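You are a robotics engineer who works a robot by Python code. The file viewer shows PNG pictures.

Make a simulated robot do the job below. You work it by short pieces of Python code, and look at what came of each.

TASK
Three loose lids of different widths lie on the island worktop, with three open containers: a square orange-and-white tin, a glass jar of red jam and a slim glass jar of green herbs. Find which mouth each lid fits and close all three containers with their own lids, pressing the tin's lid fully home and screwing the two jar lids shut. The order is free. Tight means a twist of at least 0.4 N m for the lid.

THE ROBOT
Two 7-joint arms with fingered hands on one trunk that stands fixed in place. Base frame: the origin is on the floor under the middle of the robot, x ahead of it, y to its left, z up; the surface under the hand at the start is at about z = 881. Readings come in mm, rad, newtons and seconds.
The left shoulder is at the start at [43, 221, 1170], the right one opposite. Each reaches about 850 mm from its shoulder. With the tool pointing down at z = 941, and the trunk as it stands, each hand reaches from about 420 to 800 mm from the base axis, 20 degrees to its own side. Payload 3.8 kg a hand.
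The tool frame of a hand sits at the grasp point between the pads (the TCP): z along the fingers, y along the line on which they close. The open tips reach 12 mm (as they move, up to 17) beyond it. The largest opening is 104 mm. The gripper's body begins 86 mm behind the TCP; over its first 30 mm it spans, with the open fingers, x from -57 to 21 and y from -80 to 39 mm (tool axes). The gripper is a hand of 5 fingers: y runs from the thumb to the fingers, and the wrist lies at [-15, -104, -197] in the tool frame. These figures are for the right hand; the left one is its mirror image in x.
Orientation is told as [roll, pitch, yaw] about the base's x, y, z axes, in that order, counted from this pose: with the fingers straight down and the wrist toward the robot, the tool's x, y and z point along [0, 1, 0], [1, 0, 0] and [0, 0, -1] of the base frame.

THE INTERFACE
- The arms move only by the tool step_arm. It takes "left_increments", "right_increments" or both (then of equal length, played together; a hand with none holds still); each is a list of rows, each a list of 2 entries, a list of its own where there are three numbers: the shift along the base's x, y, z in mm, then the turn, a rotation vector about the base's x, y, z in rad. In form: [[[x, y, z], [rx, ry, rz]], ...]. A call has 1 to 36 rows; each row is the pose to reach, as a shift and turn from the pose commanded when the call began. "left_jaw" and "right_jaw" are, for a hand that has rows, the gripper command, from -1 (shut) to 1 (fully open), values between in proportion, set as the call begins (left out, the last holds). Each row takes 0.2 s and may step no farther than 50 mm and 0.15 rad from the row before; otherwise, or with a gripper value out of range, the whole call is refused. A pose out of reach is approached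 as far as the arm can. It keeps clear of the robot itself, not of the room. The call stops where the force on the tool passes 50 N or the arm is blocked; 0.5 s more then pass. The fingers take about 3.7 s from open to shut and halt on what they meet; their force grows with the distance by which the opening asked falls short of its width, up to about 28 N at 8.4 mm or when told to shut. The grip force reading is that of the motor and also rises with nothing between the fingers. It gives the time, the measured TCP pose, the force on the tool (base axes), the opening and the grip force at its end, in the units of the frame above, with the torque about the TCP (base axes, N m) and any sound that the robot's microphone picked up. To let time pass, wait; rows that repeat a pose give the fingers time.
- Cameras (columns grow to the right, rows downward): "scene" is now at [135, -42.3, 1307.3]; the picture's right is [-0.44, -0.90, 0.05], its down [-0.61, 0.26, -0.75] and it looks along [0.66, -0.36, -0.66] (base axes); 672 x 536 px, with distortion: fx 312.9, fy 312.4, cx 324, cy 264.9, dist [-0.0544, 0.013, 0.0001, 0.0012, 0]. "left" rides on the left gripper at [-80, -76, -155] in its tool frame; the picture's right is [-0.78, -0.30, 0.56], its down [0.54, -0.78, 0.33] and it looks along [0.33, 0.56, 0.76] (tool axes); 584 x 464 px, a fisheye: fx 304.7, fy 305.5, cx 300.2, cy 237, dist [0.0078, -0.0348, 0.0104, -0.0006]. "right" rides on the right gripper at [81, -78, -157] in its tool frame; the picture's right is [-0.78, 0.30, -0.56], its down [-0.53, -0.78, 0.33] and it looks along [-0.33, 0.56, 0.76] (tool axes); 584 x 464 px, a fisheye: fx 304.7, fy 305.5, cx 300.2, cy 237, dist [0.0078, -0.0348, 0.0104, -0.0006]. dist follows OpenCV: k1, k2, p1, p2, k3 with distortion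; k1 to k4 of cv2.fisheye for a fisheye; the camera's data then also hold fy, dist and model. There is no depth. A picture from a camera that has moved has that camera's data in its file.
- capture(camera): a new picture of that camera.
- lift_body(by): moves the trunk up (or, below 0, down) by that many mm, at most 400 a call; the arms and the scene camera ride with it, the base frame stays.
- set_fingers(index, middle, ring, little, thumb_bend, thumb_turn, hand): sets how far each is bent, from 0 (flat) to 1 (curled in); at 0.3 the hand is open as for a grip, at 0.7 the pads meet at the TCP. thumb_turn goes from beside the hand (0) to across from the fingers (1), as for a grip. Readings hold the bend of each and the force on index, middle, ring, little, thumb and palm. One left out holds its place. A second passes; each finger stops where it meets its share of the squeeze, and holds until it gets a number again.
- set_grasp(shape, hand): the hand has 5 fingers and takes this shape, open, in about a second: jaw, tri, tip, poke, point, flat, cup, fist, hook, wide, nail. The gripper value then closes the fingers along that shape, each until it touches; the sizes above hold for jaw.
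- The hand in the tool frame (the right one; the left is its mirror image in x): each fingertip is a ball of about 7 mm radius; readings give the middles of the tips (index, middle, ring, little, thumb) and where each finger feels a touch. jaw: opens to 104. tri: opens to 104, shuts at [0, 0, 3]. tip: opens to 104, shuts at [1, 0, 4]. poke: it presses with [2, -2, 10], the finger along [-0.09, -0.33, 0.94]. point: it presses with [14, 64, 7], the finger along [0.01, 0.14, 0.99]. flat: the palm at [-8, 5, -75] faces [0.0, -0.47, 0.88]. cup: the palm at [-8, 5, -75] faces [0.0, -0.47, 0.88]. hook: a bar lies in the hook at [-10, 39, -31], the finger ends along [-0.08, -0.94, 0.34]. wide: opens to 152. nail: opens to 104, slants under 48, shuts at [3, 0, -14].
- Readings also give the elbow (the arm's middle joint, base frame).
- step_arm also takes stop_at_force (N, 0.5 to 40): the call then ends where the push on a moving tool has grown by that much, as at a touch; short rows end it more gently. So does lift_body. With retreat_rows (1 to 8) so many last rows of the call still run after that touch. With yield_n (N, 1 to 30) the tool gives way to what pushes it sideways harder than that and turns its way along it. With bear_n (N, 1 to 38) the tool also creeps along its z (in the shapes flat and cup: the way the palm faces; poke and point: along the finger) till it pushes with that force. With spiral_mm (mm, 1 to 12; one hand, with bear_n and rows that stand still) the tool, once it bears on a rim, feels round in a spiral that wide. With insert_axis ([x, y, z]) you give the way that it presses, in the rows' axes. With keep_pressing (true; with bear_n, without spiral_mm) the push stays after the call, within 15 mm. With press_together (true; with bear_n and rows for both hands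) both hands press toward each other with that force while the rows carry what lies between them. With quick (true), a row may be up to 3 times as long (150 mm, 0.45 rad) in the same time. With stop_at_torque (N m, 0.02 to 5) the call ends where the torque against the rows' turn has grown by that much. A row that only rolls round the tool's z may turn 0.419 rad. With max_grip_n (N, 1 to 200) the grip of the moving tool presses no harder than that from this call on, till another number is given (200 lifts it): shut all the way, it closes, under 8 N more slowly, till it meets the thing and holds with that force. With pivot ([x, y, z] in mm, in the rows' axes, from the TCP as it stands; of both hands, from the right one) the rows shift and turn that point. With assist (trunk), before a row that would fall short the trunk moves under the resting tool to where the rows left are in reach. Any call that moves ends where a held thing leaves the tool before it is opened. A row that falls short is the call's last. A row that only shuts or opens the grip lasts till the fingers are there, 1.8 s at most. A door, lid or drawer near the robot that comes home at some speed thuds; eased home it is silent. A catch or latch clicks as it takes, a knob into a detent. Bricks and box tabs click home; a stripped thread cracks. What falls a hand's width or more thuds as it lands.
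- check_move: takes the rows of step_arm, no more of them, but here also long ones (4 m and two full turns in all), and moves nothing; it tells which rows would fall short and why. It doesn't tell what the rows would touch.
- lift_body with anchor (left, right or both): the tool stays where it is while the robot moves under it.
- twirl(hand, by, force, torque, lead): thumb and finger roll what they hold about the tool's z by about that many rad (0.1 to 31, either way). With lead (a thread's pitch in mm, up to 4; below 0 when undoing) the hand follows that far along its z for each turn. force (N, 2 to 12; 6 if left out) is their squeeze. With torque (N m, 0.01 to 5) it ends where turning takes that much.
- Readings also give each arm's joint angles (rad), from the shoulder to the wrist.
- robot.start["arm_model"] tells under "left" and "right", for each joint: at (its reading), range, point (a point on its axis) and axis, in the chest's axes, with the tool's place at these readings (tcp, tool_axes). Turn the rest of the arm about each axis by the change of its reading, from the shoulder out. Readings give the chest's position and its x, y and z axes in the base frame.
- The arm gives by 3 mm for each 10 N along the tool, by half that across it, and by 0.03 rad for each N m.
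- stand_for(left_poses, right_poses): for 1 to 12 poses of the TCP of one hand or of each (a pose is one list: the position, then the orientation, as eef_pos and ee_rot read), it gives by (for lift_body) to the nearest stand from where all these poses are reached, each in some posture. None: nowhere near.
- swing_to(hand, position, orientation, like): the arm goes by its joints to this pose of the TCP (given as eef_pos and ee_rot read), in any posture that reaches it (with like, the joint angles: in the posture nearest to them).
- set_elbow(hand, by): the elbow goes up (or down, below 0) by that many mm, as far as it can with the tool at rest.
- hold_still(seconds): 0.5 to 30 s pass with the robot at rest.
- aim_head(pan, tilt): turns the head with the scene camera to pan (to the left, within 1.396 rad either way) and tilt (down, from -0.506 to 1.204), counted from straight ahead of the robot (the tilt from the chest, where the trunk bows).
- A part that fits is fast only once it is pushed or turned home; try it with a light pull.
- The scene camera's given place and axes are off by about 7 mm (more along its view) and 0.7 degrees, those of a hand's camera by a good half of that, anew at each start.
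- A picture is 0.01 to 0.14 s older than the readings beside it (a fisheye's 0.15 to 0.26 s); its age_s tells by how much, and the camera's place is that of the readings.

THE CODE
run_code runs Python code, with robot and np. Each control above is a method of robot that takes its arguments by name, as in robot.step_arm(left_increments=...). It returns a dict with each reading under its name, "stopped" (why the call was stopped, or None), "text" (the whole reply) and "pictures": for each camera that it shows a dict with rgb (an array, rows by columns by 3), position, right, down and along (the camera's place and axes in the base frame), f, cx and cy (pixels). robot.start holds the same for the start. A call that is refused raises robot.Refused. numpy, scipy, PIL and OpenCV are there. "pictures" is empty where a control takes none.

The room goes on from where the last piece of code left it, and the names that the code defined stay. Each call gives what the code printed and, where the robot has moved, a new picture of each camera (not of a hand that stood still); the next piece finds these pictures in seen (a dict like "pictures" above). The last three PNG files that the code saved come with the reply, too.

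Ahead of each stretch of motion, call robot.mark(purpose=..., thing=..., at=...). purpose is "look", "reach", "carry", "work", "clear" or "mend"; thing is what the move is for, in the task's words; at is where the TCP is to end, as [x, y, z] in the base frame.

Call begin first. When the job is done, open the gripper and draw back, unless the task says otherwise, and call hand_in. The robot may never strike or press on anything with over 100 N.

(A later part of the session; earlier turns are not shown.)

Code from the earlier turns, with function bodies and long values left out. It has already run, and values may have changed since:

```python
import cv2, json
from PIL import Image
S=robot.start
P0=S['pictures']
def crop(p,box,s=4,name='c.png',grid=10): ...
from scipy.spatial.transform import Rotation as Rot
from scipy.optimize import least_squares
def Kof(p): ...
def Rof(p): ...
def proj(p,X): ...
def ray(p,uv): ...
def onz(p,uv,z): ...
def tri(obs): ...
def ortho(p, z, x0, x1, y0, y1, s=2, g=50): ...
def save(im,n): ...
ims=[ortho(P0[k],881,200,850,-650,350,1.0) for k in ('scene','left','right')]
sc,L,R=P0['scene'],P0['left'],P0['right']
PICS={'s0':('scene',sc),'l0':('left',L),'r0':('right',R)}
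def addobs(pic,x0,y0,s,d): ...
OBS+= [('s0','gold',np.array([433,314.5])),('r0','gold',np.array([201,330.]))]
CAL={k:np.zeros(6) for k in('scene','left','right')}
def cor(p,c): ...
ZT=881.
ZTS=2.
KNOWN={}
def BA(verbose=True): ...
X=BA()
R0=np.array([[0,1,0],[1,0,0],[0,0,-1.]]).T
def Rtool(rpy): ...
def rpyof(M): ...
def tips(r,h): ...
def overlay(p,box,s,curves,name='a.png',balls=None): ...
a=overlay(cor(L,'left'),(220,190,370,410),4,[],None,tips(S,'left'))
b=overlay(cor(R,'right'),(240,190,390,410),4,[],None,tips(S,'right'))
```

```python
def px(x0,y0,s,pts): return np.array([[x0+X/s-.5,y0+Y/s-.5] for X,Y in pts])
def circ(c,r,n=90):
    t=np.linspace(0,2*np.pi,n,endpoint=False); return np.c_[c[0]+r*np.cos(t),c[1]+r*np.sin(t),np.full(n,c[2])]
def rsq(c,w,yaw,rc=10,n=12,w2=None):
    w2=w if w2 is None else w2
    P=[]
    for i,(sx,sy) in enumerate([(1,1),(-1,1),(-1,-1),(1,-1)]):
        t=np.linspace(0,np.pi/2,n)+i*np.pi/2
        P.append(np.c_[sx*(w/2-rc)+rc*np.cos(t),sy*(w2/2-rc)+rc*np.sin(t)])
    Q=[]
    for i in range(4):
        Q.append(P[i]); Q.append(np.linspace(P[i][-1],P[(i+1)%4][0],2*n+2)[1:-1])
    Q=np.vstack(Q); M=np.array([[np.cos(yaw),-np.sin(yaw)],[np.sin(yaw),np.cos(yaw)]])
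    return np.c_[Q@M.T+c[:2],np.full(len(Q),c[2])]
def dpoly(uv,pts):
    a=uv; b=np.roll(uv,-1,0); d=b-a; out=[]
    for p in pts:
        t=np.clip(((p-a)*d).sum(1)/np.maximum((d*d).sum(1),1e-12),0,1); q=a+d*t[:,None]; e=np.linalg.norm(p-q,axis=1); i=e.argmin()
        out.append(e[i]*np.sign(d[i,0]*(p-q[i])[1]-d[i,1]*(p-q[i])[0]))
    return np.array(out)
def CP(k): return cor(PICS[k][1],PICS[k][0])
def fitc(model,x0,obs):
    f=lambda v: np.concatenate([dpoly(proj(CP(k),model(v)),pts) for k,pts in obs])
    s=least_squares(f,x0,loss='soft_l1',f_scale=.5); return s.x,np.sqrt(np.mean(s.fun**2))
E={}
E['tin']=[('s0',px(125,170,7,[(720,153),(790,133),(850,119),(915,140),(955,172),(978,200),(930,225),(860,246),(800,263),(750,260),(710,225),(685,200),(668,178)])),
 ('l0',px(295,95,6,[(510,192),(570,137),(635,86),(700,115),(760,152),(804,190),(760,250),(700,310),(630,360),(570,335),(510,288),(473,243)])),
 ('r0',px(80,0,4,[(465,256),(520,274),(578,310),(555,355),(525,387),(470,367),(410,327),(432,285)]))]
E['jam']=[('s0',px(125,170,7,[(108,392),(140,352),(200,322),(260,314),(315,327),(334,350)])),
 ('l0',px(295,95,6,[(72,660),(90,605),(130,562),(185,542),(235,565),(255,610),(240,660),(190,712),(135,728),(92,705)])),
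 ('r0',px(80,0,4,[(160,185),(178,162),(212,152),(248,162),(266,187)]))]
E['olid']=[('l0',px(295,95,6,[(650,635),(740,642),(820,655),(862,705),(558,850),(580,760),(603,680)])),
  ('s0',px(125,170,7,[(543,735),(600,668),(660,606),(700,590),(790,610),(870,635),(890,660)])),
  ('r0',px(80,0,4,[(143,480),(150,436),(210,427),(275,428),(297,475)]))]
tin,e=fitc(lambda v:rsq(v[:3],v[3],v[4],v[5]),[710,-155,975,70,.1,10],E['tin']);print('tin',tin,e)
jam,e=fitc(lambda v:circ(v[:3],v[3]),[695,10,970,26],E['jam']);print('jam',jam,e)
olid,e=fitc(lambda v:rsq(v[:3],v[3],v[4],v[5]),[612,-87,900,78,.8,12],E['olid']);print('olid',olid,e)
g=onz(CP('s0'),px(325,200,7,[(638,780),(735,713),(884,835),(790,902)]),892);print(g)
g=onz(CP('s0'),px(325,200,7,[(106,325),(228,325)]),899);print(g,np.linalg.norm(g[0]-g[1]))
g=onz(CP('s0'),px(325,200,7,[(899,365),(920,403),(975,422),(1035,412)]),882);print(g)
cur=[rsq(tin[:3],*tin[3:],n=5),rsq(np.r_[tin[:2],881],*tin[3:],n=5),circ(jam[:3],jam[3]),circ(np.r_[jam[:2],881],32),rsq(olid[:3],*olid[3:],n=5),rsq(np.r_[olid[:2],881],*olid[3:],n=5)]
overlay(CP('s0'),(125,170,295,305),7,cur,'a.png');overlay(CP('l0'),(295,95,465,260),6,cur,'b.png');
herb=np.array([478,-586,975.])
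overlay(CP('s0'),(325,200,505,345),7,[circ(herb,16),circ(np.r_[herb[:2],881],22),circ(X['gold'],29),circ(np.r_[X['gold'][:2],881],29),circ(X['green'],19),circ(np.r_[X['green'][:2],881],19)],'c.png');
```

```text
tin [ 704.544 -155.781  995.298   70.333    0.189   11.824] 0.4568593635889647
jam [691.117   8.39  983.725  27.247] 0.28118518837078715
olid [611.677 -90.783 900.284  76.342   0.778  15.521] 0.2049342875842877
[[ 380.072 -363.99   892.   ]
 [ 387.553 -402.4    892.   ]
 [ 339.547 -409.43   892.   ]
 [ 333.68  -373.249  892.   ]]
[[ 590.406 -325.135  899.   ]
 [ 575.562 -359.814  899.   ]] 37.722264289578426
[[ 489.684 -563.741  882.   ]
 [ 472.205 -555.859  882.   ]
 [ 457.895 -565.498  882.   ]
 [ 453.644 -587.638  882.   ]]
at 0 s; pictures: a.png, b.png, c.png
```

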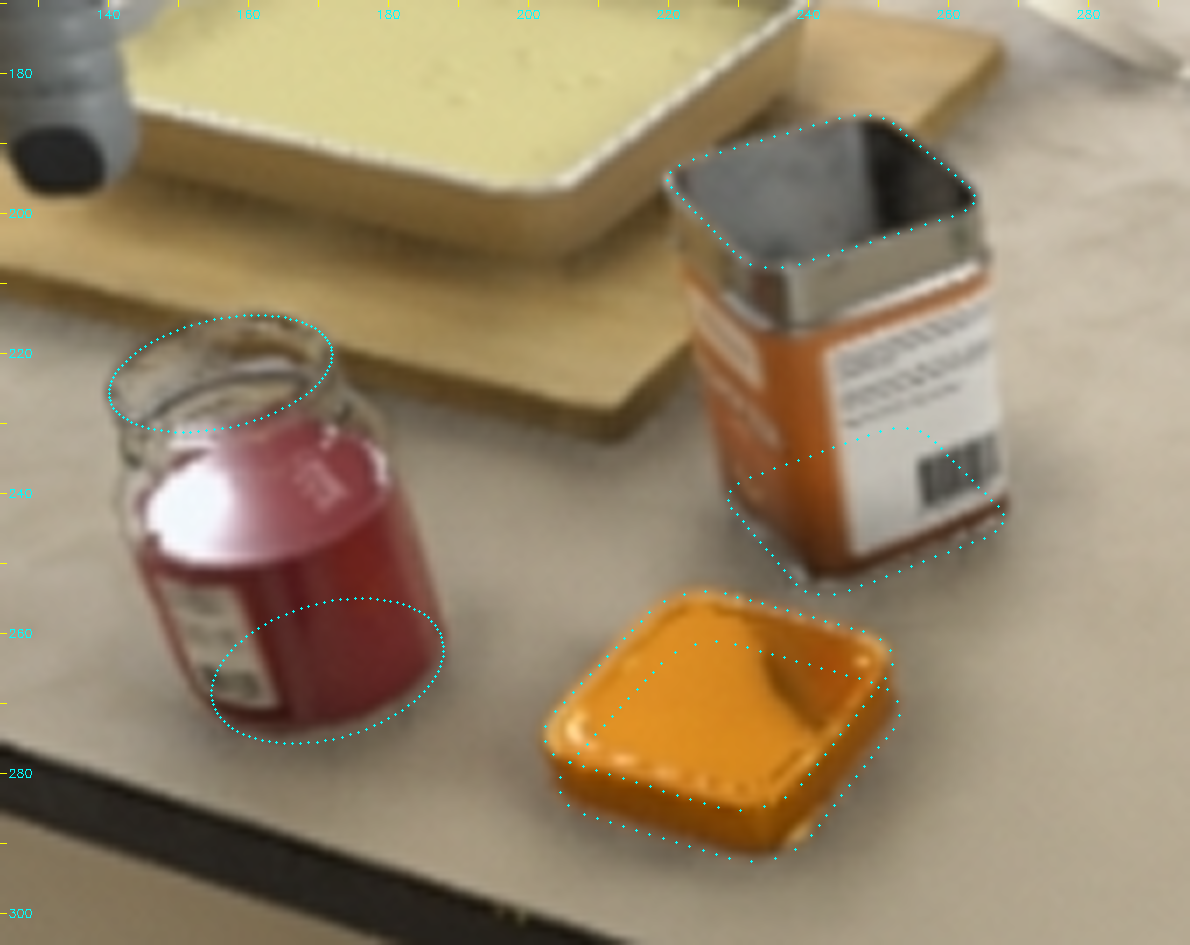

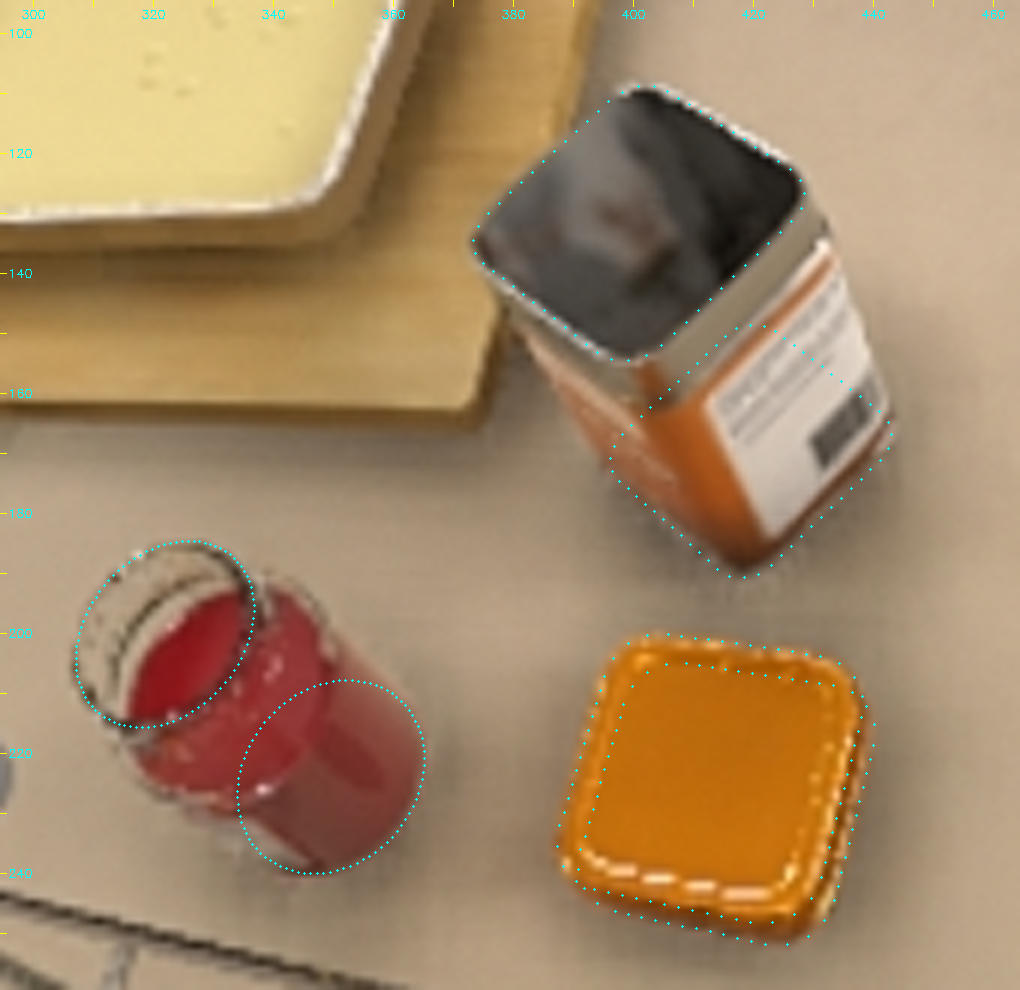

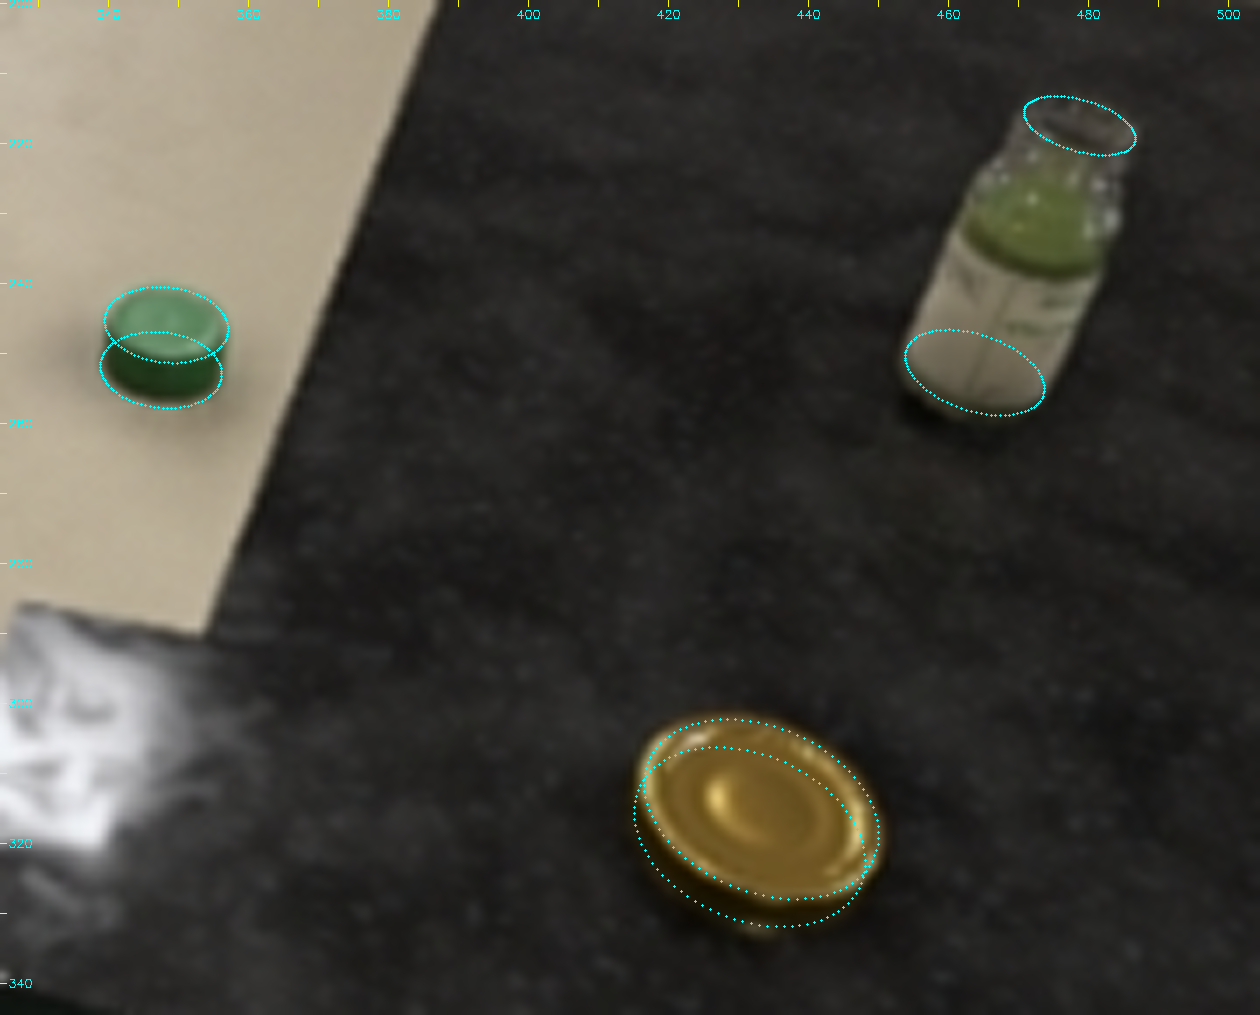

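```python
AM=S['arm_model']
def fk(h,q,r,full=False):
    m=AM[h]; Rm=np.eye(3); t=np.zeros(3); pts=[];axs=[]
    for i in range(7):
        a=np.array(m['axis'][i]); a/=np.linalg.norm(a); p=np.array(m['point'][i])
        pts.append(Rm@p+t); axs.append(Rm@a)
        Ri=Rot.from_rotvec(a*(q[i]-m['at'][i])).as_matrix()
        t=Rm@(p-Ri@p)+t; Rm=Rm@Ri
    C=np.array(r['chest axes']).T; c=np.array(r['chest position'])
    P=C@(Rm@np.array(m['tcp'])+t)+c; T=C@Rm@np.array(m['tool_axes']).T
    if full: return P,T,np.array(pts)@C.T+c,np.array(axs)@C.T
    return P,T
def ik(h,P,T,q0,r,it=150):
    lo,hi=np.array(AM[h]['range']).T; q=np.clip(np.array(q0,float),lo,hi)
    for _ in range(it):
        p,t,pts,axs=fk(h,q,r,True)
        e=np.r_[(P-p)/300,Rot.from_matrix(T@t.T).as_rotvec()]
        if np.linalg.norm(e)<3e-4: break
        J=np.vstack([np.cross(axs,p-pts).T/300,axs.T])
        for k in range(2):
            dq=J.T@np.linalg.solve(J@J.T+1e-3*np.eye(6),e)
            b=((q<=lo+1e-6)&(dq<0))|((q>=hi-1e-6)&(dq>0))
            if not b.any(): break
            J[:,b]=0
        q=np.clip(q+dq*min(1,.2/max(abs(dq).max(),1e-9)),lo,hi)
    return q,np.linalg.norm(e[:3])*300,np.linalg.norm(e[3:]),pts[3]
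for h in('left','right'): print(fk(h,S[h+'_joint angles'],S)[0],S[h+'_eef_pos'])
def yawscan(h,P,y0,r=S):
    q0=ik(h,np.array(P),Rtool([0,0,y0]),r[h+'_joint angles'],r)[0]; out=[]
    for sg in(-1,1):
        q=q0;y=y0
        for k in range(35):
            q2,e,er,el=ik(h,np.array(P),Rtool([0,0,y+sg*.1]),q,r)
            if e>1 or er>.01: break
            q=q2;y+=sg*.1
        out.append((round(y,2),q.round(2),el.round()))
    print(h,P,'q0',q0.round(2)); [print('   ',o) for o in out]
yawscan('right',[691,8,990],.3)
yawscan('right',[704,-156,1005],.1)
yawscan('right',[612,-91,897],.2)
yawscan('right',[478,-585,980],-.6)
yawscan('right',[360,-387,897],-.3)
yawscan('right',[584,-343,897],-.2)
yawscan('left',[704,-156,1005],-.5)
yawscan('left',[691,8,990],-.3)
def Rside(head,tilt=0,h='left'):
    z=np.array([np.cos(head)*np.cos(tilt),np.sin(head)*np.cos(tilt),-np.sin(tilt)])
    y=np.array([-np.sin(head),np.cos(head),0])*(1 if h=='left' else -1)
    return np.c_[np.cross(y,z),y,z]
for hd in(-.5,-.8,-1.1,-1.4):
    print(hd,ik('left',np.array([691,8,942]),Rside(hd,.15),S['left_joint angles'],S,400))
print(robot.stand_for(left_poses=[[478,-585,940,*rpyof(Rside(-1.55,.2))]]))
print(robot.stand_for(left_poses=[[458,-545,940,*rpyof(Rside(-1.55,.2))]]))
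```

```text
[ 471.966   -9.227 1186.44 ] [471.2, -10.0, 1186.3]
[ 348.56  -364.435 1208.428] [349.0, -364.4, 1209.1]
right [691, 8, 990] q0 [-1.15  2.57  1.2   1.54  1.33 -0.73  0.85]
    (0.3, array([-1.15,  2.57,  1.2 ,  1.54,  1.33, -0.73,  0.85]), array([ 294., -356., 1238.]))
    (0.3, array([-1.15,  2.57,  1.2 ,  1.54,  1.33, -0.73,  0.85]), array([ 294., -357., 1237.]))
right [704, -156, 1005] q0 [-1.15  2.57  1.17  1.25  1.49 -0.85  0.68]
    (0.1, array([-1.15,  2.57,  1.17,  1.25,  1.49, -0.85,  0.68]), array([ 295., -357., 1237.]))
    (0.1, array([-1.15,  2.57,  1.17,  1.25,  1.49, -0.85,  0.68]), array([ 295., -357., 1236.]))
right [612, -91, 897] q0 [-1.15  2.57  0.96  1.62  1.18 -0.7   1.12]
    (0.2, array([-1.15,  2.57,  0.96,  1.62,  1.18, -0.7 ,  1.12]), array([ 295., -359., 1231.]))
    (0.2, array([-1.15,  2.57,  0.96,  1.62,  1.18, -0.7 ,  1.12]), array([ 295., -359., 1231.]))
right [478, -585, 980] q0 [ 0.19  1.15  0.33  1.65  0.83 -1.4   0.49]
    (-2.9, array([ 1.77,  0.63, -2.2 ,  0.19,  1.71, -2.01,  2.33]), array([ 295., -372., 1168.]))
    (1.2, array([ 1.5 ,  0.92, -0.43,  0.28,  1.21, -1.91, -1.83]), array([ 243., -434., 1190.]))
right [360, -387, 897] q0 [-0.34  0.58  0.56  2.44  0.58 -1.5   0.39]
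    (-2.2, array([ 0.53, -0.37,  0.45,  2.02, -1.34, -2.01,  1.14]), array([ 191., -120.,  938.]))
    (3.2, array([ 1.49,  1.25, -1.55,  1.72,  1.76, -2.01, -2.68]), array([ 162., -488., 1147.]))
right [584, -343, 897] q0 [-0.81  2.26  0.46  1.69  1.22 -0.58  1.21]
    (-1.5, array([-1.11,  2.57,  0.76,  1.33,  1.47, -1.42,  2.2 ]), array([ 294., -361., 1227.]))
    (1.2, array([-1.15,  2.32,  0.7 ,  1.03,  2.84, -1.02, -1.54]), array([ 258., -415., 1213.]))
left [704, -156, 1005] q0 [ 1.67 -0.32 -1.18  0.23  1.08 -0.99  0.14]
    (-0.5, array([ 1.67, -0.32, -1.18,  0.23,  1.08, -0.99,  0.14]), array([ 301.,   82., 1187.]))
    (-0.5, array([ 1.67, -0.32, -1.18,  0.23,  1.08, -0.99,  0.14]), array([ 301.,   82., 1186.]))
left [691, 8, 990] q0 [ 1.5   0.16 -1.13  0.96  0.92 -1.19  0.43]
    (-1.1, array([ 1.65, -0.1 , -0.92,  0.19,  1.42, -1.23, -0.91]), array([ 333.,  175., 1173.]))
    (0.7, array([ 1.64, -0.26, -1.23,  0.39,  0.6 , -1.49,  1.32]), array([ 301.,   82., 1182.]))
-0.5 (array([ 0.87 ,  0.22 , -1.076,  1.36 , -0.672, -1.079,  2.949]), np.float64(0.002298282003140925), np.float64(3.7746369416209856e-06), array([252.512, 259.964, 967.72 ]))
-0.8 (array([ 0.678,  0.247, -0.758,  1.439, -0.594, -0.595,  2.618]), np.float64(0.04460232876648959), np.float64(0.00015364354134513646), array([215.015, 273.368, 937.643]))
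-1.1 (array([ 0.701,  0.311, -0.67 ,  1.366,  0.17 , -0.247,  1.888]), np.float64(0.0694024517820997), np.float64(6.0217443343522656e-05), array([219.1  , 293.588, 946.231]))
-1.4 (array([ 0.833,  0.331, -0.675,  1.134,  1.812, -0.368,  0.297]), np.float64(0.002492146102851898), np.float64(4.203206376981556e-06), array([246.083, 299.083, 972.411]))
{'stopped': None, 'text': 'by: None', 'by': None, 'pictures': {}}
{'stopped': None, 'text': 'by: None', 'by': None, 'pictures': {}}
at 0 s; pictures: scene
```

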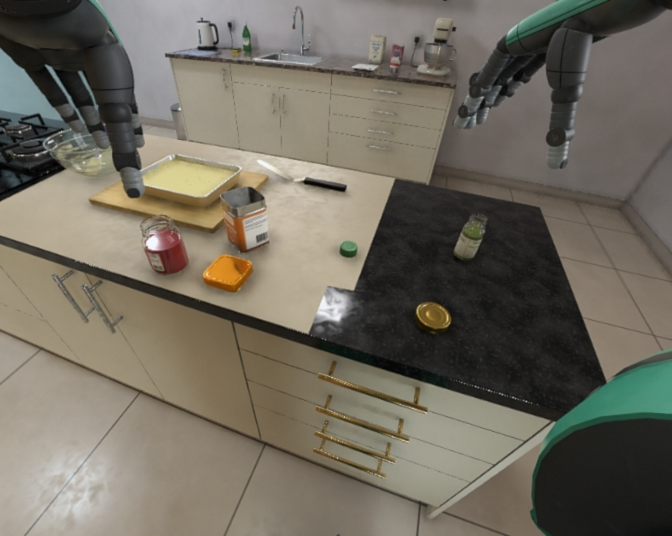

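```python
S2=dict(S); S2['right_joint angles']=[1.3,.3,-.9,1.2,.9,-1.3,.4]
yawscan('right',[691,8,990],.3,S2)
yawscan('right',[704,-156,1005],.1,S2)
yawscan('right',[612,-91,897],.2,S2)
yawscan('right',[584,-343,897],-.2,S2)
cur=S
def row(h,P,T,r=None):
    r=r or cur
    return [list(np.array(P,float)-r[h+'_eef_pos']),list(Rot.from_matrix(T@Rtool(r[h+'_ee_rot']).T).as_rotvec())]
D=lambda y:Rtool([0,0,y])
print(robot.check_move(right_increments=[row('right',[360,-387,899],D(0)),row('right',[380,-370,1000],D(0)),row('right',[691,8,1030],D(.95)),row('right',[691,8,990],D(.95)),row('right',[691,8,990],D(-.55))])['text'])
print(robot.check_move(left_increments=[row('left',[590,120,1000],Rside(-.9,.3)),row('left',[640,70,942],Rside(-.9,.1)),row('left',[691,8,942],Rside(-.9,.1))])['text'])
for a,b in[(1.0,-.6),(1.3,-.9),(1.6,-1.2)]:
    print(a,b,robot.stand_for(right_poses=[[691,8,990,0,0,a],[691,8,990,0,0,b]])['text'])
```

```text
right [691, 8, 990] q0 [ 1.44  0.08 -0.99  0.92  0.78 -1.24  0.39]
    (-0.6, array([ 1.59, -0.26, -1.07,  0.44,  0.45, -1.48,  1.23]), array([ 309.,  -96., 1173.]))
    (1.0, array([ 1.56, -0.05, -0.82,  0.43,  1.22, -1.22, -0.68]), array([ 332., -170., 1168.]))
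right [704, -156, 1005] q0 [ 1.4   0.4  -0.9   1.09  0.8  -1.31  0.4 ]
    (-1.1, array([ 1.62, -0.07, -1.  ,  0.4 ,  0.37, -1.65,  1.43]), array([ 331., -164., 1174.]))
    (1.0, array([ 1.58,  0.21, -0.77,  0.43,  1.31, -1.36, -0.91]), array([ 335., -248., 1173.]))
right [612, -91, 897] q0 [ 1.1   0.52 -0.98  1.55  0.67 -1.27  0.63]
    (-1.7, array([ 1.41, -0.21, -0.92,  0.42,  0.28, -1.96,  2.13]), array([ 316., -123., 1122.]))
    (1.9, array([ 1.48,  0.06, -0.96,  0.28,  1.58, -1.63, -1.73]), array([ 334., -187., 1145.]))
right [584, -343, 897] q0 [ 0.88  1.03 -0.76  1.69  0.79 -1.19  0.73]
    (-2.5, array([ 1.56,  0.24, -1.52,  0.31,  1.15, -1.99,  2.51]), array([ 334., -233., 1136.]))
    (1.8, array([ 1.49,  0.44, -0.91,  0.19,  1.54, -1.81, -2.04]), array([ 314., -328., 1131.]))
right hand would fall short: row 5 (row 5: the arm would meet the other arm; short by 0.0 mm and 0.576 rad; the last pose is in reach with the trunk moved by -100.0 mm; with assist the robot looks for a place from which the rows are in reach)
right fingertips at the last pose, as now bent (base frame): [[743.0, -18.0, 986.0], [735.0, -33.0, 985.0], [726.0, -47.0, 989.0], [717.0, -59.0, 1008.0], [640.0, 38.0, 987.0]]
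every row is in reach
left fingertips at the last pose, as now bent (base frame): [[739.0, 41.0, 948.0], [740.0, 42.0, 931.0], [737.0, 47.0, 914.0], [722.0, 62.0, 901.0], [647.0, -30.0, 942.0]]
1.0 -0.6 by: None
1.3 -0.9 by: None
1.6 -1.2 by: None
at 0 s; pictures: scene
```

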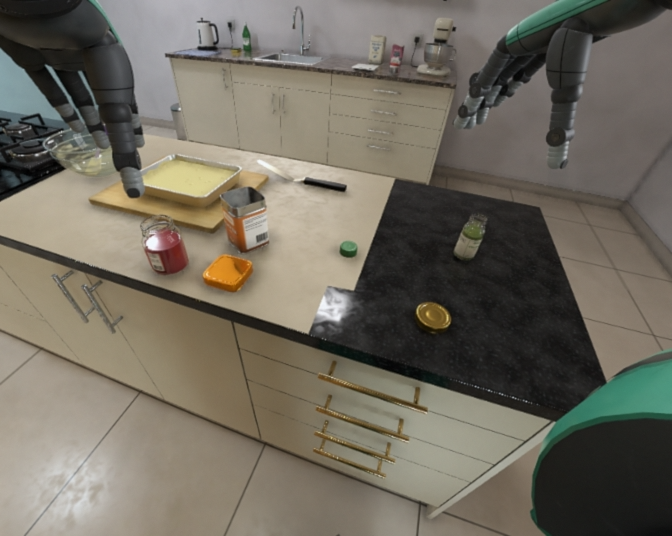

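```python
from scipy.spatial.transform import Slerp
from scipy.ndimage import gaussian_filter1d
CMD={h:(np.array(S[h+'_eef_pos'],float),Rtool(S[h+'_ee_rot'])) for h in('left','right')}
def plan(h,way,v=42,w=.13,n=None,smooth=True):
    P=[CMD[h][0]]+[np.array(p,float) for p,_ in way]; T=[CMD[h][1]]+[t for _,t in way]
    c=[max(np.linalg.norm(P[i+1]-P[i])/v,Rot.from_matrix(T[i+1]@T[i].T).magnitude()/w,1e-3) for i in range(len(way))]
    s=np.r_[0,np.cumsum(c)]
    need=int(np.ceil(s[-1]+(1.2 if s[-1]>1.5 else 0)))
    if n is None: return max(need,1)
    wt=np.ones(n)
    if n>=4: wt[0]=wt[-1]=.4
    u=np.minimum(np.cumsum(wt)/wt.sum()*s[-1],s[-1])
    g=np.linspace(0,s[-1],400); PP=np.c_[[np.interp(g,s,np.array(P)[:,k]) for k in range(3)]].T
    if smooth and len(way)>1:
        ext=np.vstack([2*PP[0]-PP[:0:-1],PP,2*PP[-1]-PP[-2::-1]]); PP=gaussian_filter1d(ext,min(.45*min(c),1.0)/s[-1]*400,axis=0)[399:799]
    Pu=np.c_[[np.interp(u,g,PP[:,k]) for k in range(3)]].T; Pu[-1]=P[-1]
    Tu=Slerp(s,Rot.from_matrix(np.array(T)))(u).as_matrix()
    return [[(p-P[0]).tolist(),Rot.from_matrix(t@T[0].T).as_rotvec().tolist()] for p,t in zip(Pu,Tu)]
def show(r,hs):
    print('t',r.get('time_s'),'stopped:',r['stopped'])
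    for h in hs:
        print(' ',h,*[f"{k}={r.get(h+'_'+k)}" for k in('eef_pos','ee_rot','force','moment','opening','finger_force','finger forces')])
    for l in r['text'].split('\n'):
        k=l.split(':')[0]
        if k not in S and k!='stopped': print('  >',l)
def go(left=None,right=None,v=42,w=.13,hold=0,check=False,resync=False,**kw):
    global cur
    W={h:x for h,x in(('left',left),('right',right)) if x}
    n=max(plan(h,x,v,w) for h,x in W.items())
    rows={h+'_increments':plan(h,x,v,w,n) for h,x in W.items()}
    for k in rows: rows[k]+= [rows[k][-1]]*hold
    if check: print(n,robot.check_move(**rows)['text']); return
    r=robot.step_arm(**rows,**kw); cur=r
    for h,x in W.items():
        if r['stopped'] or resync: CMD[h]=(np.array(r[h+'_eef_pos'],float),Rtool(r[h+'_ee_rot']))
        else: CMD[h]=(np.array(x[-1][0],float),x[-1][1])
    show(r,W); return r
TL=Rside(-.9,.1)
preL=np.array([691,8,942])-85*TL[:,2]
wl=[(preL-60*TL[:,2]+[-10,0,50],TL),(preL,TL)]
wr=[([360,-385,950],D(0))]
go(wl,wr,check=True)
robot.mark(purpose='reach',thing='gold lid (right hand) and jam jar (left hand)',at=[360,-385,950])
r=robot.set_grasp(shape='tri',hand='right'); r=robot.set_grasp(shape='tri',hand='left')
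r=go(wl,wr,right_jaw=.6)
print(r['text'])
```

```text
16 every row is in reach
left fingertips at the last pose, as now bent (base frame): [[687.0, 107.0, 956.0], [687.0, 109.0, 939.0], [685.0, 114.0, 923.0], [670.0, 128.0, 910.0], [594.0, 36.0, 950.0]]
right fingertips at the last pose, as now bent (base frame): [[418.0, -379.0, 946.0], [419.0, -396.0, 945.0], [419.0, -413.0, 949.0], [417.0, -428.0, 968.0], [301.0, -386.0, 947.0]]
t 5.5 stopped: None
  left eef_pos=[639.2, 76.4, 950.6] ee_rot=[-1.47, -0.001, 0.67] force=[-0.6, 0.3, -0.6] moment=[0.01, -0.01, 0.0] opening=102.4 finger_force=0.0 finger forces=[0.1, 0.1, 0.1, 0.1, 0.0, 0.0]
  right eef_pos=[359.3, -385.5, 948.6] ee_rot=[0.0, 0.001, -0.002] force=[-0.4, 1.2, -0.2] moment=[0.0, -0.02, 0.01] opening=84.4 finger_force=0.1 finger forces=[0.1, 0.1, 0.0, 0.1, 0.1, 0.0]
  > left joints allow a turn about the tool's z of: [5.585, -3.142]
  > right joints allow a turn about the tool's z of: [1.047, -2.443]
time_s: 5.5
left_eef_pos: [639.2, 76.4, 950.6]
left_ee_rot: [-1.47, -0.001, 0.67]
left_force: [-0.6, 0.3, -0.6]
left_moment: [0.01, -0.01, 0.0]
left_opening: 102.4
left_finger_force: 0.0
left_shape: tri
left_bend: [0.31, 0.3, 0.95, 0.96, 0.3, 0.97]
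left_finger forces: [0.1, 0.1, 0.1, 0.1, 0.0, 0.0]
left_fingertips: [[-8.1, 58.1, 2.8], [8.8, 58.6, 4.6], [25.1, -7.6, -54.8], [36.3, -7.7, -61.9], [-0.2, -59.4, 1.8]]
left_joint angles: [0.428, 0.429, -0.545, 1.721, -0.354, -0.41, 2.375]
left_elbow: [150.1, 333.3, 919.6]
right_eef_pos: [359.3, -385.5, 948.6]
right_ee_rot: [0.0, 0.001, -0.002]
right_force: [-0.4, 1.2, -0.2]
right_moment: [0.0, -0.02, 0.01]
right_opening: 84.4
right_finger_force: 0.1
right_shape: tri
right_bend: [0.38, 0.38, 0.95, 0.96, 0.37, 0.98]
right_finger forces: [0.1, 0.1, 0.0, 0.1, 0.1, 0.0]
right_fingertips: [[8.3, 49.2, 3.5], [-9.8, 48.5, 4.3], [-25.4, -7.0, -54.9], [-36.4, -7.4, -61.1], [0.1, -50.8, 3.3]]
right_joint angles: [-0.312, 0.717, 0.724, 2.41, 0.958, -1.536, 0.157]
right_elbow: [-22.4, -427.2, 973.4]
left joints allow a turn about the tool's z of: [5.585, -3.142]
right joints allow a turn about the tool's z of: [1.047, -2.443]
trunk travel left (down, up): [-247.0, 210.0]
chest position: [3.7, 0.6, 1174.4]
chest axes: [[0.9932, 0.0, -0.1163], [-0.0001, 1.0, 0.0], [0.1163, 0.0, 0.9932]]
head pan, tilt: [-0.461, 0.613]
at 6 s; pictures: scene, right, left
```

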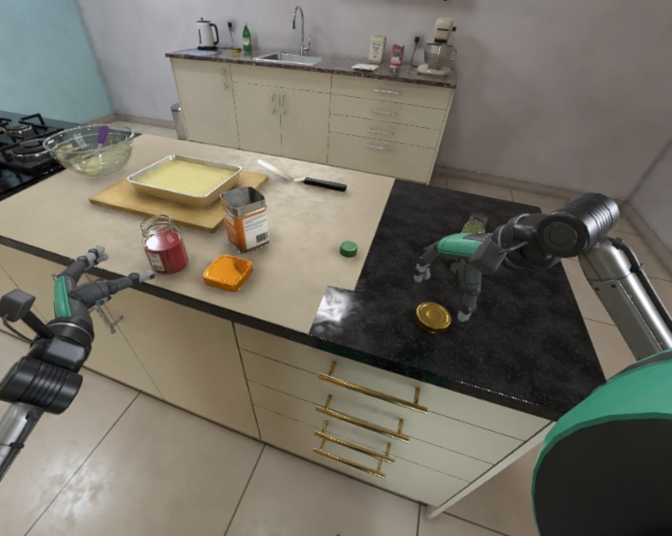

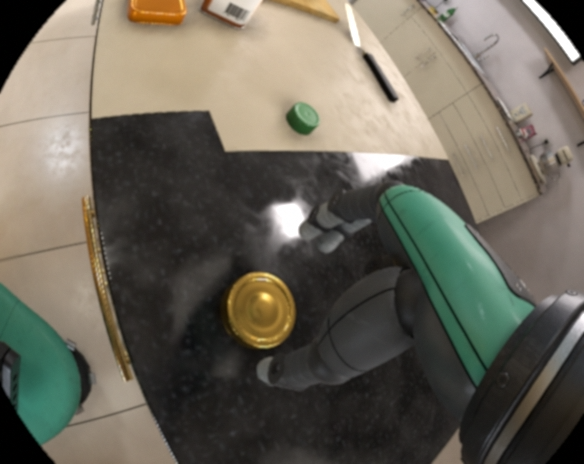

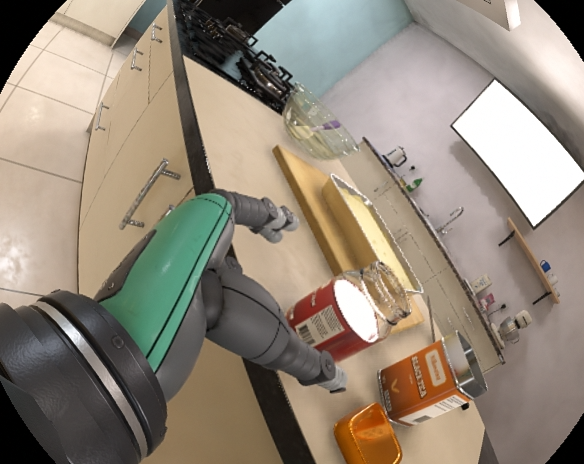

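```python
def snap(tag,cams=('scene','left','right')):
    for c in cams:
        PICS[c[0]+tag]=(c,robot.capture(camera=c)['pictures'][c])
    RD[tag]=cur
RD={'0':S}
snap('1')
crop(PICS['r1'][1],(80,0,460,180),3.6,'a.png');
crop(PICS['r1'][1],(205,255,315,365),9,'b.png');
crop(PICS['l1'][1],(255,130,505,464),4,'c.png');
```

```text
at 6 s; pictures: a.png, b.png, c.png
```

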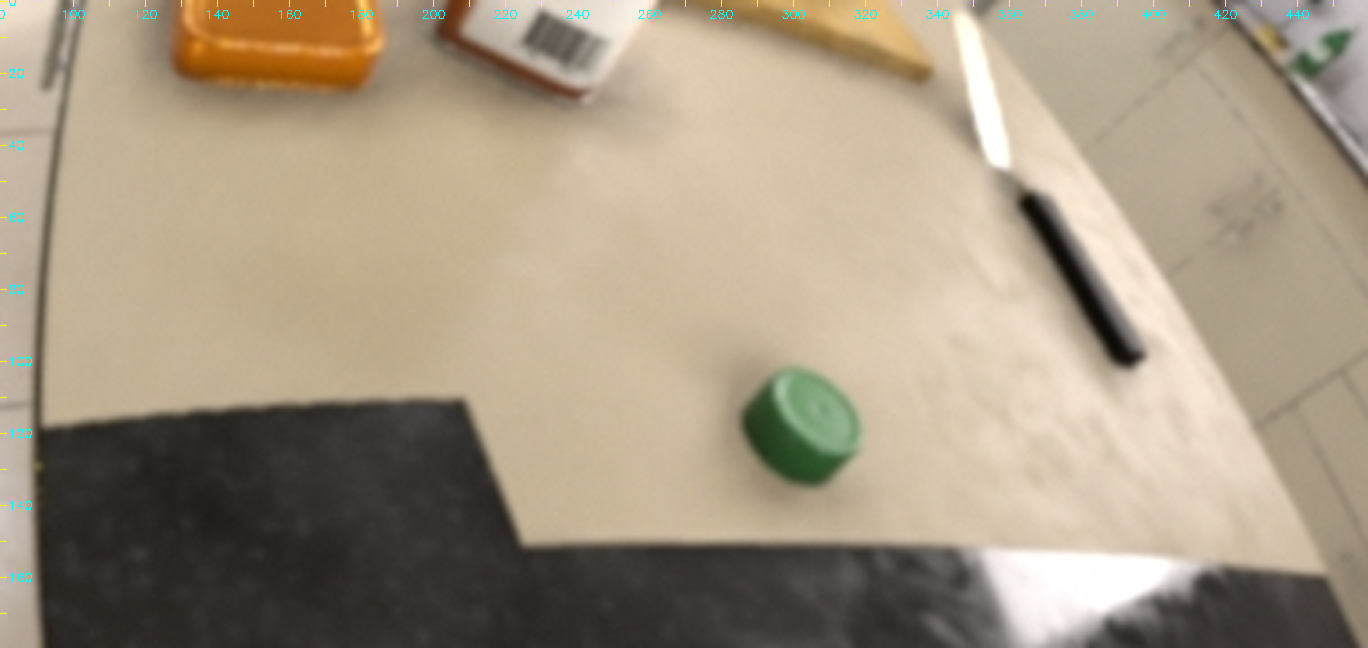

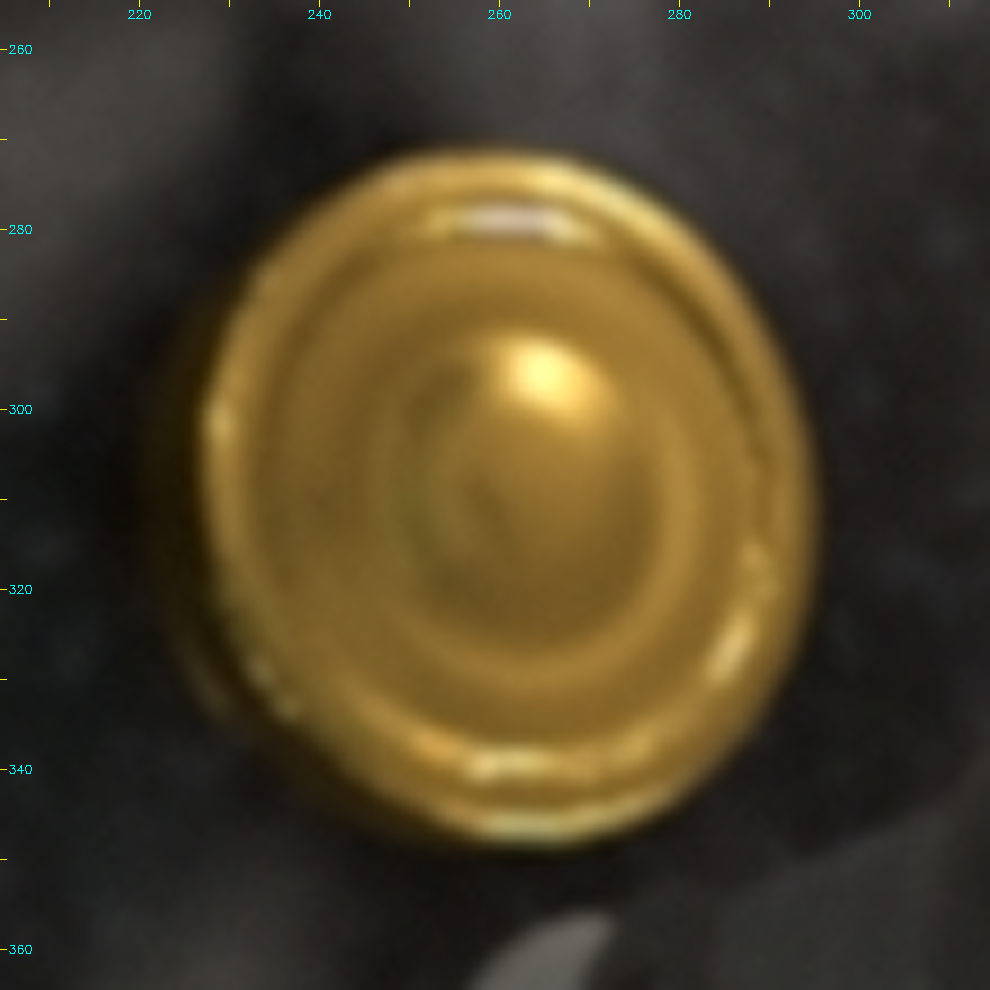

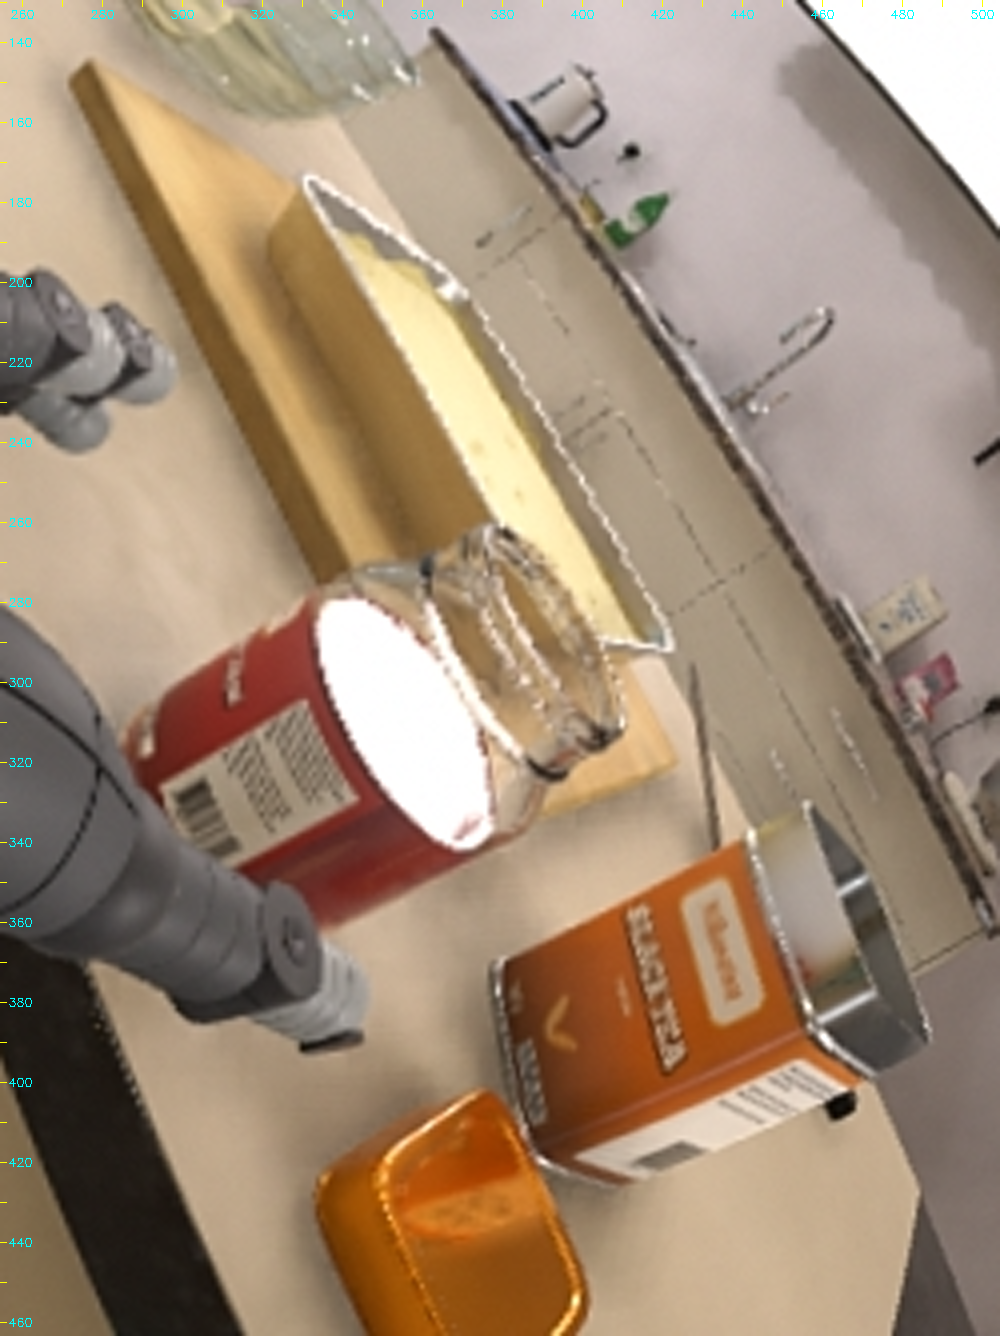

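```python
addobs('r1',80,0,3.6,dict(A=(466,399),B=(522,547),C=(41,430),D=(1327,577),bfr=(932,68),kh=(1082,280),kt=(962,12),bar=(563,42),green=(817,411)))
addobs('l1',255,130,4,dict(D=(919,1189),bnl=(90,58),bfr=(677,764),kt=(692,663),bar=(668,1156)))
CAL={k:np.r_[v[:6],0.] for k,v in CAL.items()}
def cor(p,c):
    if isinstance(c,str): c=CAL[c]
    q=dict(p); M=Rof(p)
    q['position']=np.array(p['position'])+c[:3]@M
    q['right'],q['down'],q['along']=Rot.from_rotvec(c[3:6]).as_matrix().T@M
    q['f']=p['f']*(1+c[6]); q['fy']=p['fy']*(1+c[6])
    return q
mc=lambda v:circ(v[:3],v[3]); ms=lambda v:rsq(v[:3],v[3],v[4],v[5],6)
E['gold']=[('r1',px(205,255,9,[(480,146),(600,170),(720,255),(795,385),(822,520),(785,675),(680,795),(540,846),(430,825),(290,725),(222,600),(200,430),(255,270),(360,180)])),
  ('s0',px(325,200,7,[(638,780),(665,730),(735,713),(810,735),(865,780),(884,835),(855,884),(790,902),(715,885),(660,835)]))]
E['jam'].append(('l1',px(255,130,4,[(490,523),(525,541),(565,585),(600,635),(622,690),(622,728)])))
E['tin'].append(('l1',px(255,130,4,[(808,800),(845,843),(872,877),(900,950),(928,1030),(900,1015),(868,985),(840,910),(820,850)])))
E['green']=[('r1',px(80,0,3.6,[(795,367),(825,376),(850,400),(861,430),(843,456),(810,445),(785,420),(773,388)])),('s0',px(325,200,7,[(106,320),(130,292),(165,285),(205,297),(228,328),(205,355),(170,359),(130,347)]))]
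MOD={'tin':[ms,tin],'jam':[mc,jam],'olid':[ms,olid],'gold':[mc,np.r_[360,-387,893,30.]],'green':[mc,np.r_[584,-342,899,19.]]}
OBS=[o for o in OBS if o[1]!='gold']
def dpoly(uv,pts):
    a=uv; d=np.roll(uv,-1,0)-a; pa=pts[:,None]-a[None]
    t=np.clip((pa*d).sum(2)/np.maximum((d*d).sum(1),1e-12),0,1); e=pa-t[...,None]*d; n=np.linalg.norm(e,axis=2); i=n.argmin(1); j=np.arange(len(pts))
    return n[j,i]*np.sign(d[i,0]*e[j,i,1]-d[i,1]*e[j,i,0])
FS=.004
def BA(verbose=True):
    names=sorted({k for _,k,_ in OBS}); X0=[]
    for n in names: X0.append(tri([(CP(p),uv) for p,k,uv in OBS if k==n])[0])
    cams=list(CAL)
    sig={'scene':np.r_[4,4,10,[.008]*3,FS],'left':np.r_[2.3,2.3,7,[.0045]*3,FS],'right':np.r_[2.3,2.3,7,[.0045]*3,FS]}
    used=sorted({p for p,_,_ in OBS}|{p for m in MOD for p,_ in E[m]})
    byp={p:[(names.index(k),uv) for pp,k,uv in OBS if pp==p] for p in used}
    n0=22+3*len(names)
    def f(v,det=False):
        C={k:v[7*i:7*i+7]*sig[k] for i,k in enumerate(cams)}; zt=v[21]; XX=v[22:n0].reshape(-1,3)
        Q={k:cor(PICS[k][1],C[PICS[k][0]]) for k in used}
        r={p:(proj(Q[p],XX[[i for i,_ in o]])-np.array([u for _,u in o])) for p,o in byp.items() if o}
        j=n0; M={}; rc={}
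        for m,(fn,x) in MOD.items():
            M[m]=v[j:j+len(x)]; j+=len(x); c=fn(M[m])
            for ii,(p,pts) in enumerate(E[m]): rc[m,p,ii]=dpoly(proj(Q[p],c),pts)
        if det: return C,zt,XX,r,M,rc
        return np.r_[np.concatenate([x.ravel() for x in r.values()])/.4,np.concatenate(list(rc.values()))/.7,v[:21],(zt-ZT)/ZTS,[(XX[names.index(k)][2]-zt)/.4 for k in 'ABCD']]
    s=least_squares(f,np.r_[np.concatenate([CAL[k]/sig[k] for k in cams]),881,np.ravel(X0),np.concatenate([x for _,x in MOD.values()])],loss='soft_l1',f_scale=1.5,x_scale='jac',max_nfev=40)
    C,zt,XX,r,M,rc=f(s.x,True); CAL.update(C)
    for m in M: MOD[m][1]=M[m]
    sd=np.sqrt(np.diag(np.linalg.pinv(s.jac.T@s.jac)))
    for i,k in enumerate(cams): print(k,C[k][:3],np.degrees(C[k][3:6]),round(C[k][6],4),'sd',sd[7*i:7*i+3]*sig[k][:3])
    print('zt',round(zt,2),round(sd[21],2)); j=n0
    for m in M: print(m,M[m],'sd',sd[j:j+3].round(1),{p:round(float(np.sqrt((e**2).mean())),2) for (mm,p,_),e in rc.items() if mm==m}); j+=len(M[m])
    if verbose:
        for p in r: print(p,{names[i]:e.round(1).tolist() for (i,_),e in zip(byp[p],r[p])})
    return dict(zip(names,XX))
X=BA()
g=MOD['gold'][1];j=MOD['jam'][1]
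overlay(CP('r1'),(205,255,315,365),8,[mc(g),circ(np.r_[g[:2],881],g[3])],'a.png');
t=MOD['tin'][1];o=MOD['olid'][1]
overlay(CP('l1'),(275,245,505,464),5,[mc(j),circ(np.r_[j[:2],881],32),circ(np.r_[j[:2],950],32),circ(np.r_[j[:2],970],27),ms(t),ms(t-[0,0,20,0,0,0]),ms(np.r_[t[:2],881,t[3:]]),ms(o),ms(np.r_[o[:2],881,o[3:]])],'b.png');
```

```text
scene [-0.654 -2.16  -1.108] [-0.09   0.063  0.257] -0.0012 sd [2.065 1.792 2.897]
left [ -0.696   0.126 -16.17 ] [-0.13   0.329 -0.194] -0.0005 sd [1.218 1.306 2.542]
right [-1.675 -1.119 -0.064] [-0.257  0.276 -0.222] -0.0007 sd [1.373 1.848 2.005]
zt 882.61 1.4
tin [ 703.689 -157.267  995.997   70.815    0.191   11.757] sd [2.5 1.  1.1] {'s0': 0.28, 'l0': 0.22, 'r0': 0.74, 'l1': 0.57}
jam [688.659   7.208 985.075  26.977] sd [2.5 0.9 1. ] {'s0': 0.28, 'l0': 0.35, 'r0': 0.39, 'l1': 0.56}
olid [609.406 -92.44  901.127  76.738   0.781  15.561] sd [2.7 1.  2.2] {'l0': 0.18, 's0': 0.27, 'r0': 0.16}
gold [ 357.771 -389.677  894.97    30.618] sd [2.4 1.6 2.7] {'r1': 0.26, 's0': 0.2}
green [ 583.256 -346.343  900.452   18.377] sd [3.5 1.4 2.2] {'r1': 0.34, 's0': 0.2}
l0 {'A': [0.1, -0.0], 'B': [-0.1, 0.0], 'C': [-0.3, 0.8], 'D': [-0.4, -0.3], 'bfr': [0.4, 0.3], 'bnl': [0.1, 0.4], 'bnr': [0.2, -0.1], 'kh': [0.2, -0.4], 'kt': [-0.5, -0.0], 'bar': [-0.0, -0.4], 'green': [0.1, -0.1]}
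l1 {'D': [-0.4, 0.3], 'bnl': [-0.1, 0.3], 'bfr': [-0.1, -0.3], 'kt': [0.1, 0.1], 'bar': [0.0, -0.2]}
r0 {'A': [0.4, 0.1], 'B': [-0.0, 0.1], 'C': [0.1, 0.4], 'bfr': [-0.2, -0.2], 'bnl': [0.2, -0.9], 'kh': [0.4, 0.0], 'kt': [-0.1, 0.5], 'bar': [0.0, 0.4], 'green': [0.5, 0.3]}
r1 {'A': [-0.4, -0.1], 'B': [0.2, 0.1], 'C': [0.1, -0.3], 'D': [-0.4, 0.1], 'bfr': [0.5, -0.1], 'kh': [-0.5, -0.3], 'kt': [-0.0, 0.1], 'bar': [-0.4, -0.2], 'green': [-0.4, -0.2]}
s0 {'A': [-0.1, -0.3], 'B': [-0.4, 0.3], 'C': [0.5, -0.2], 'D': [0.4, -0.0], 'bfr': [0.1, 0.1], 'bnl': [-0.0, -0.2], 'bnr': [-0.2, 0.0], 'kh': [0.1, 0.5], 'kt': [-0.0, -0.1], 'bar': [0.4, 0.2], 'green': [0.0, -0.0]}
at 6 s; pictures: a.png, b.png
```

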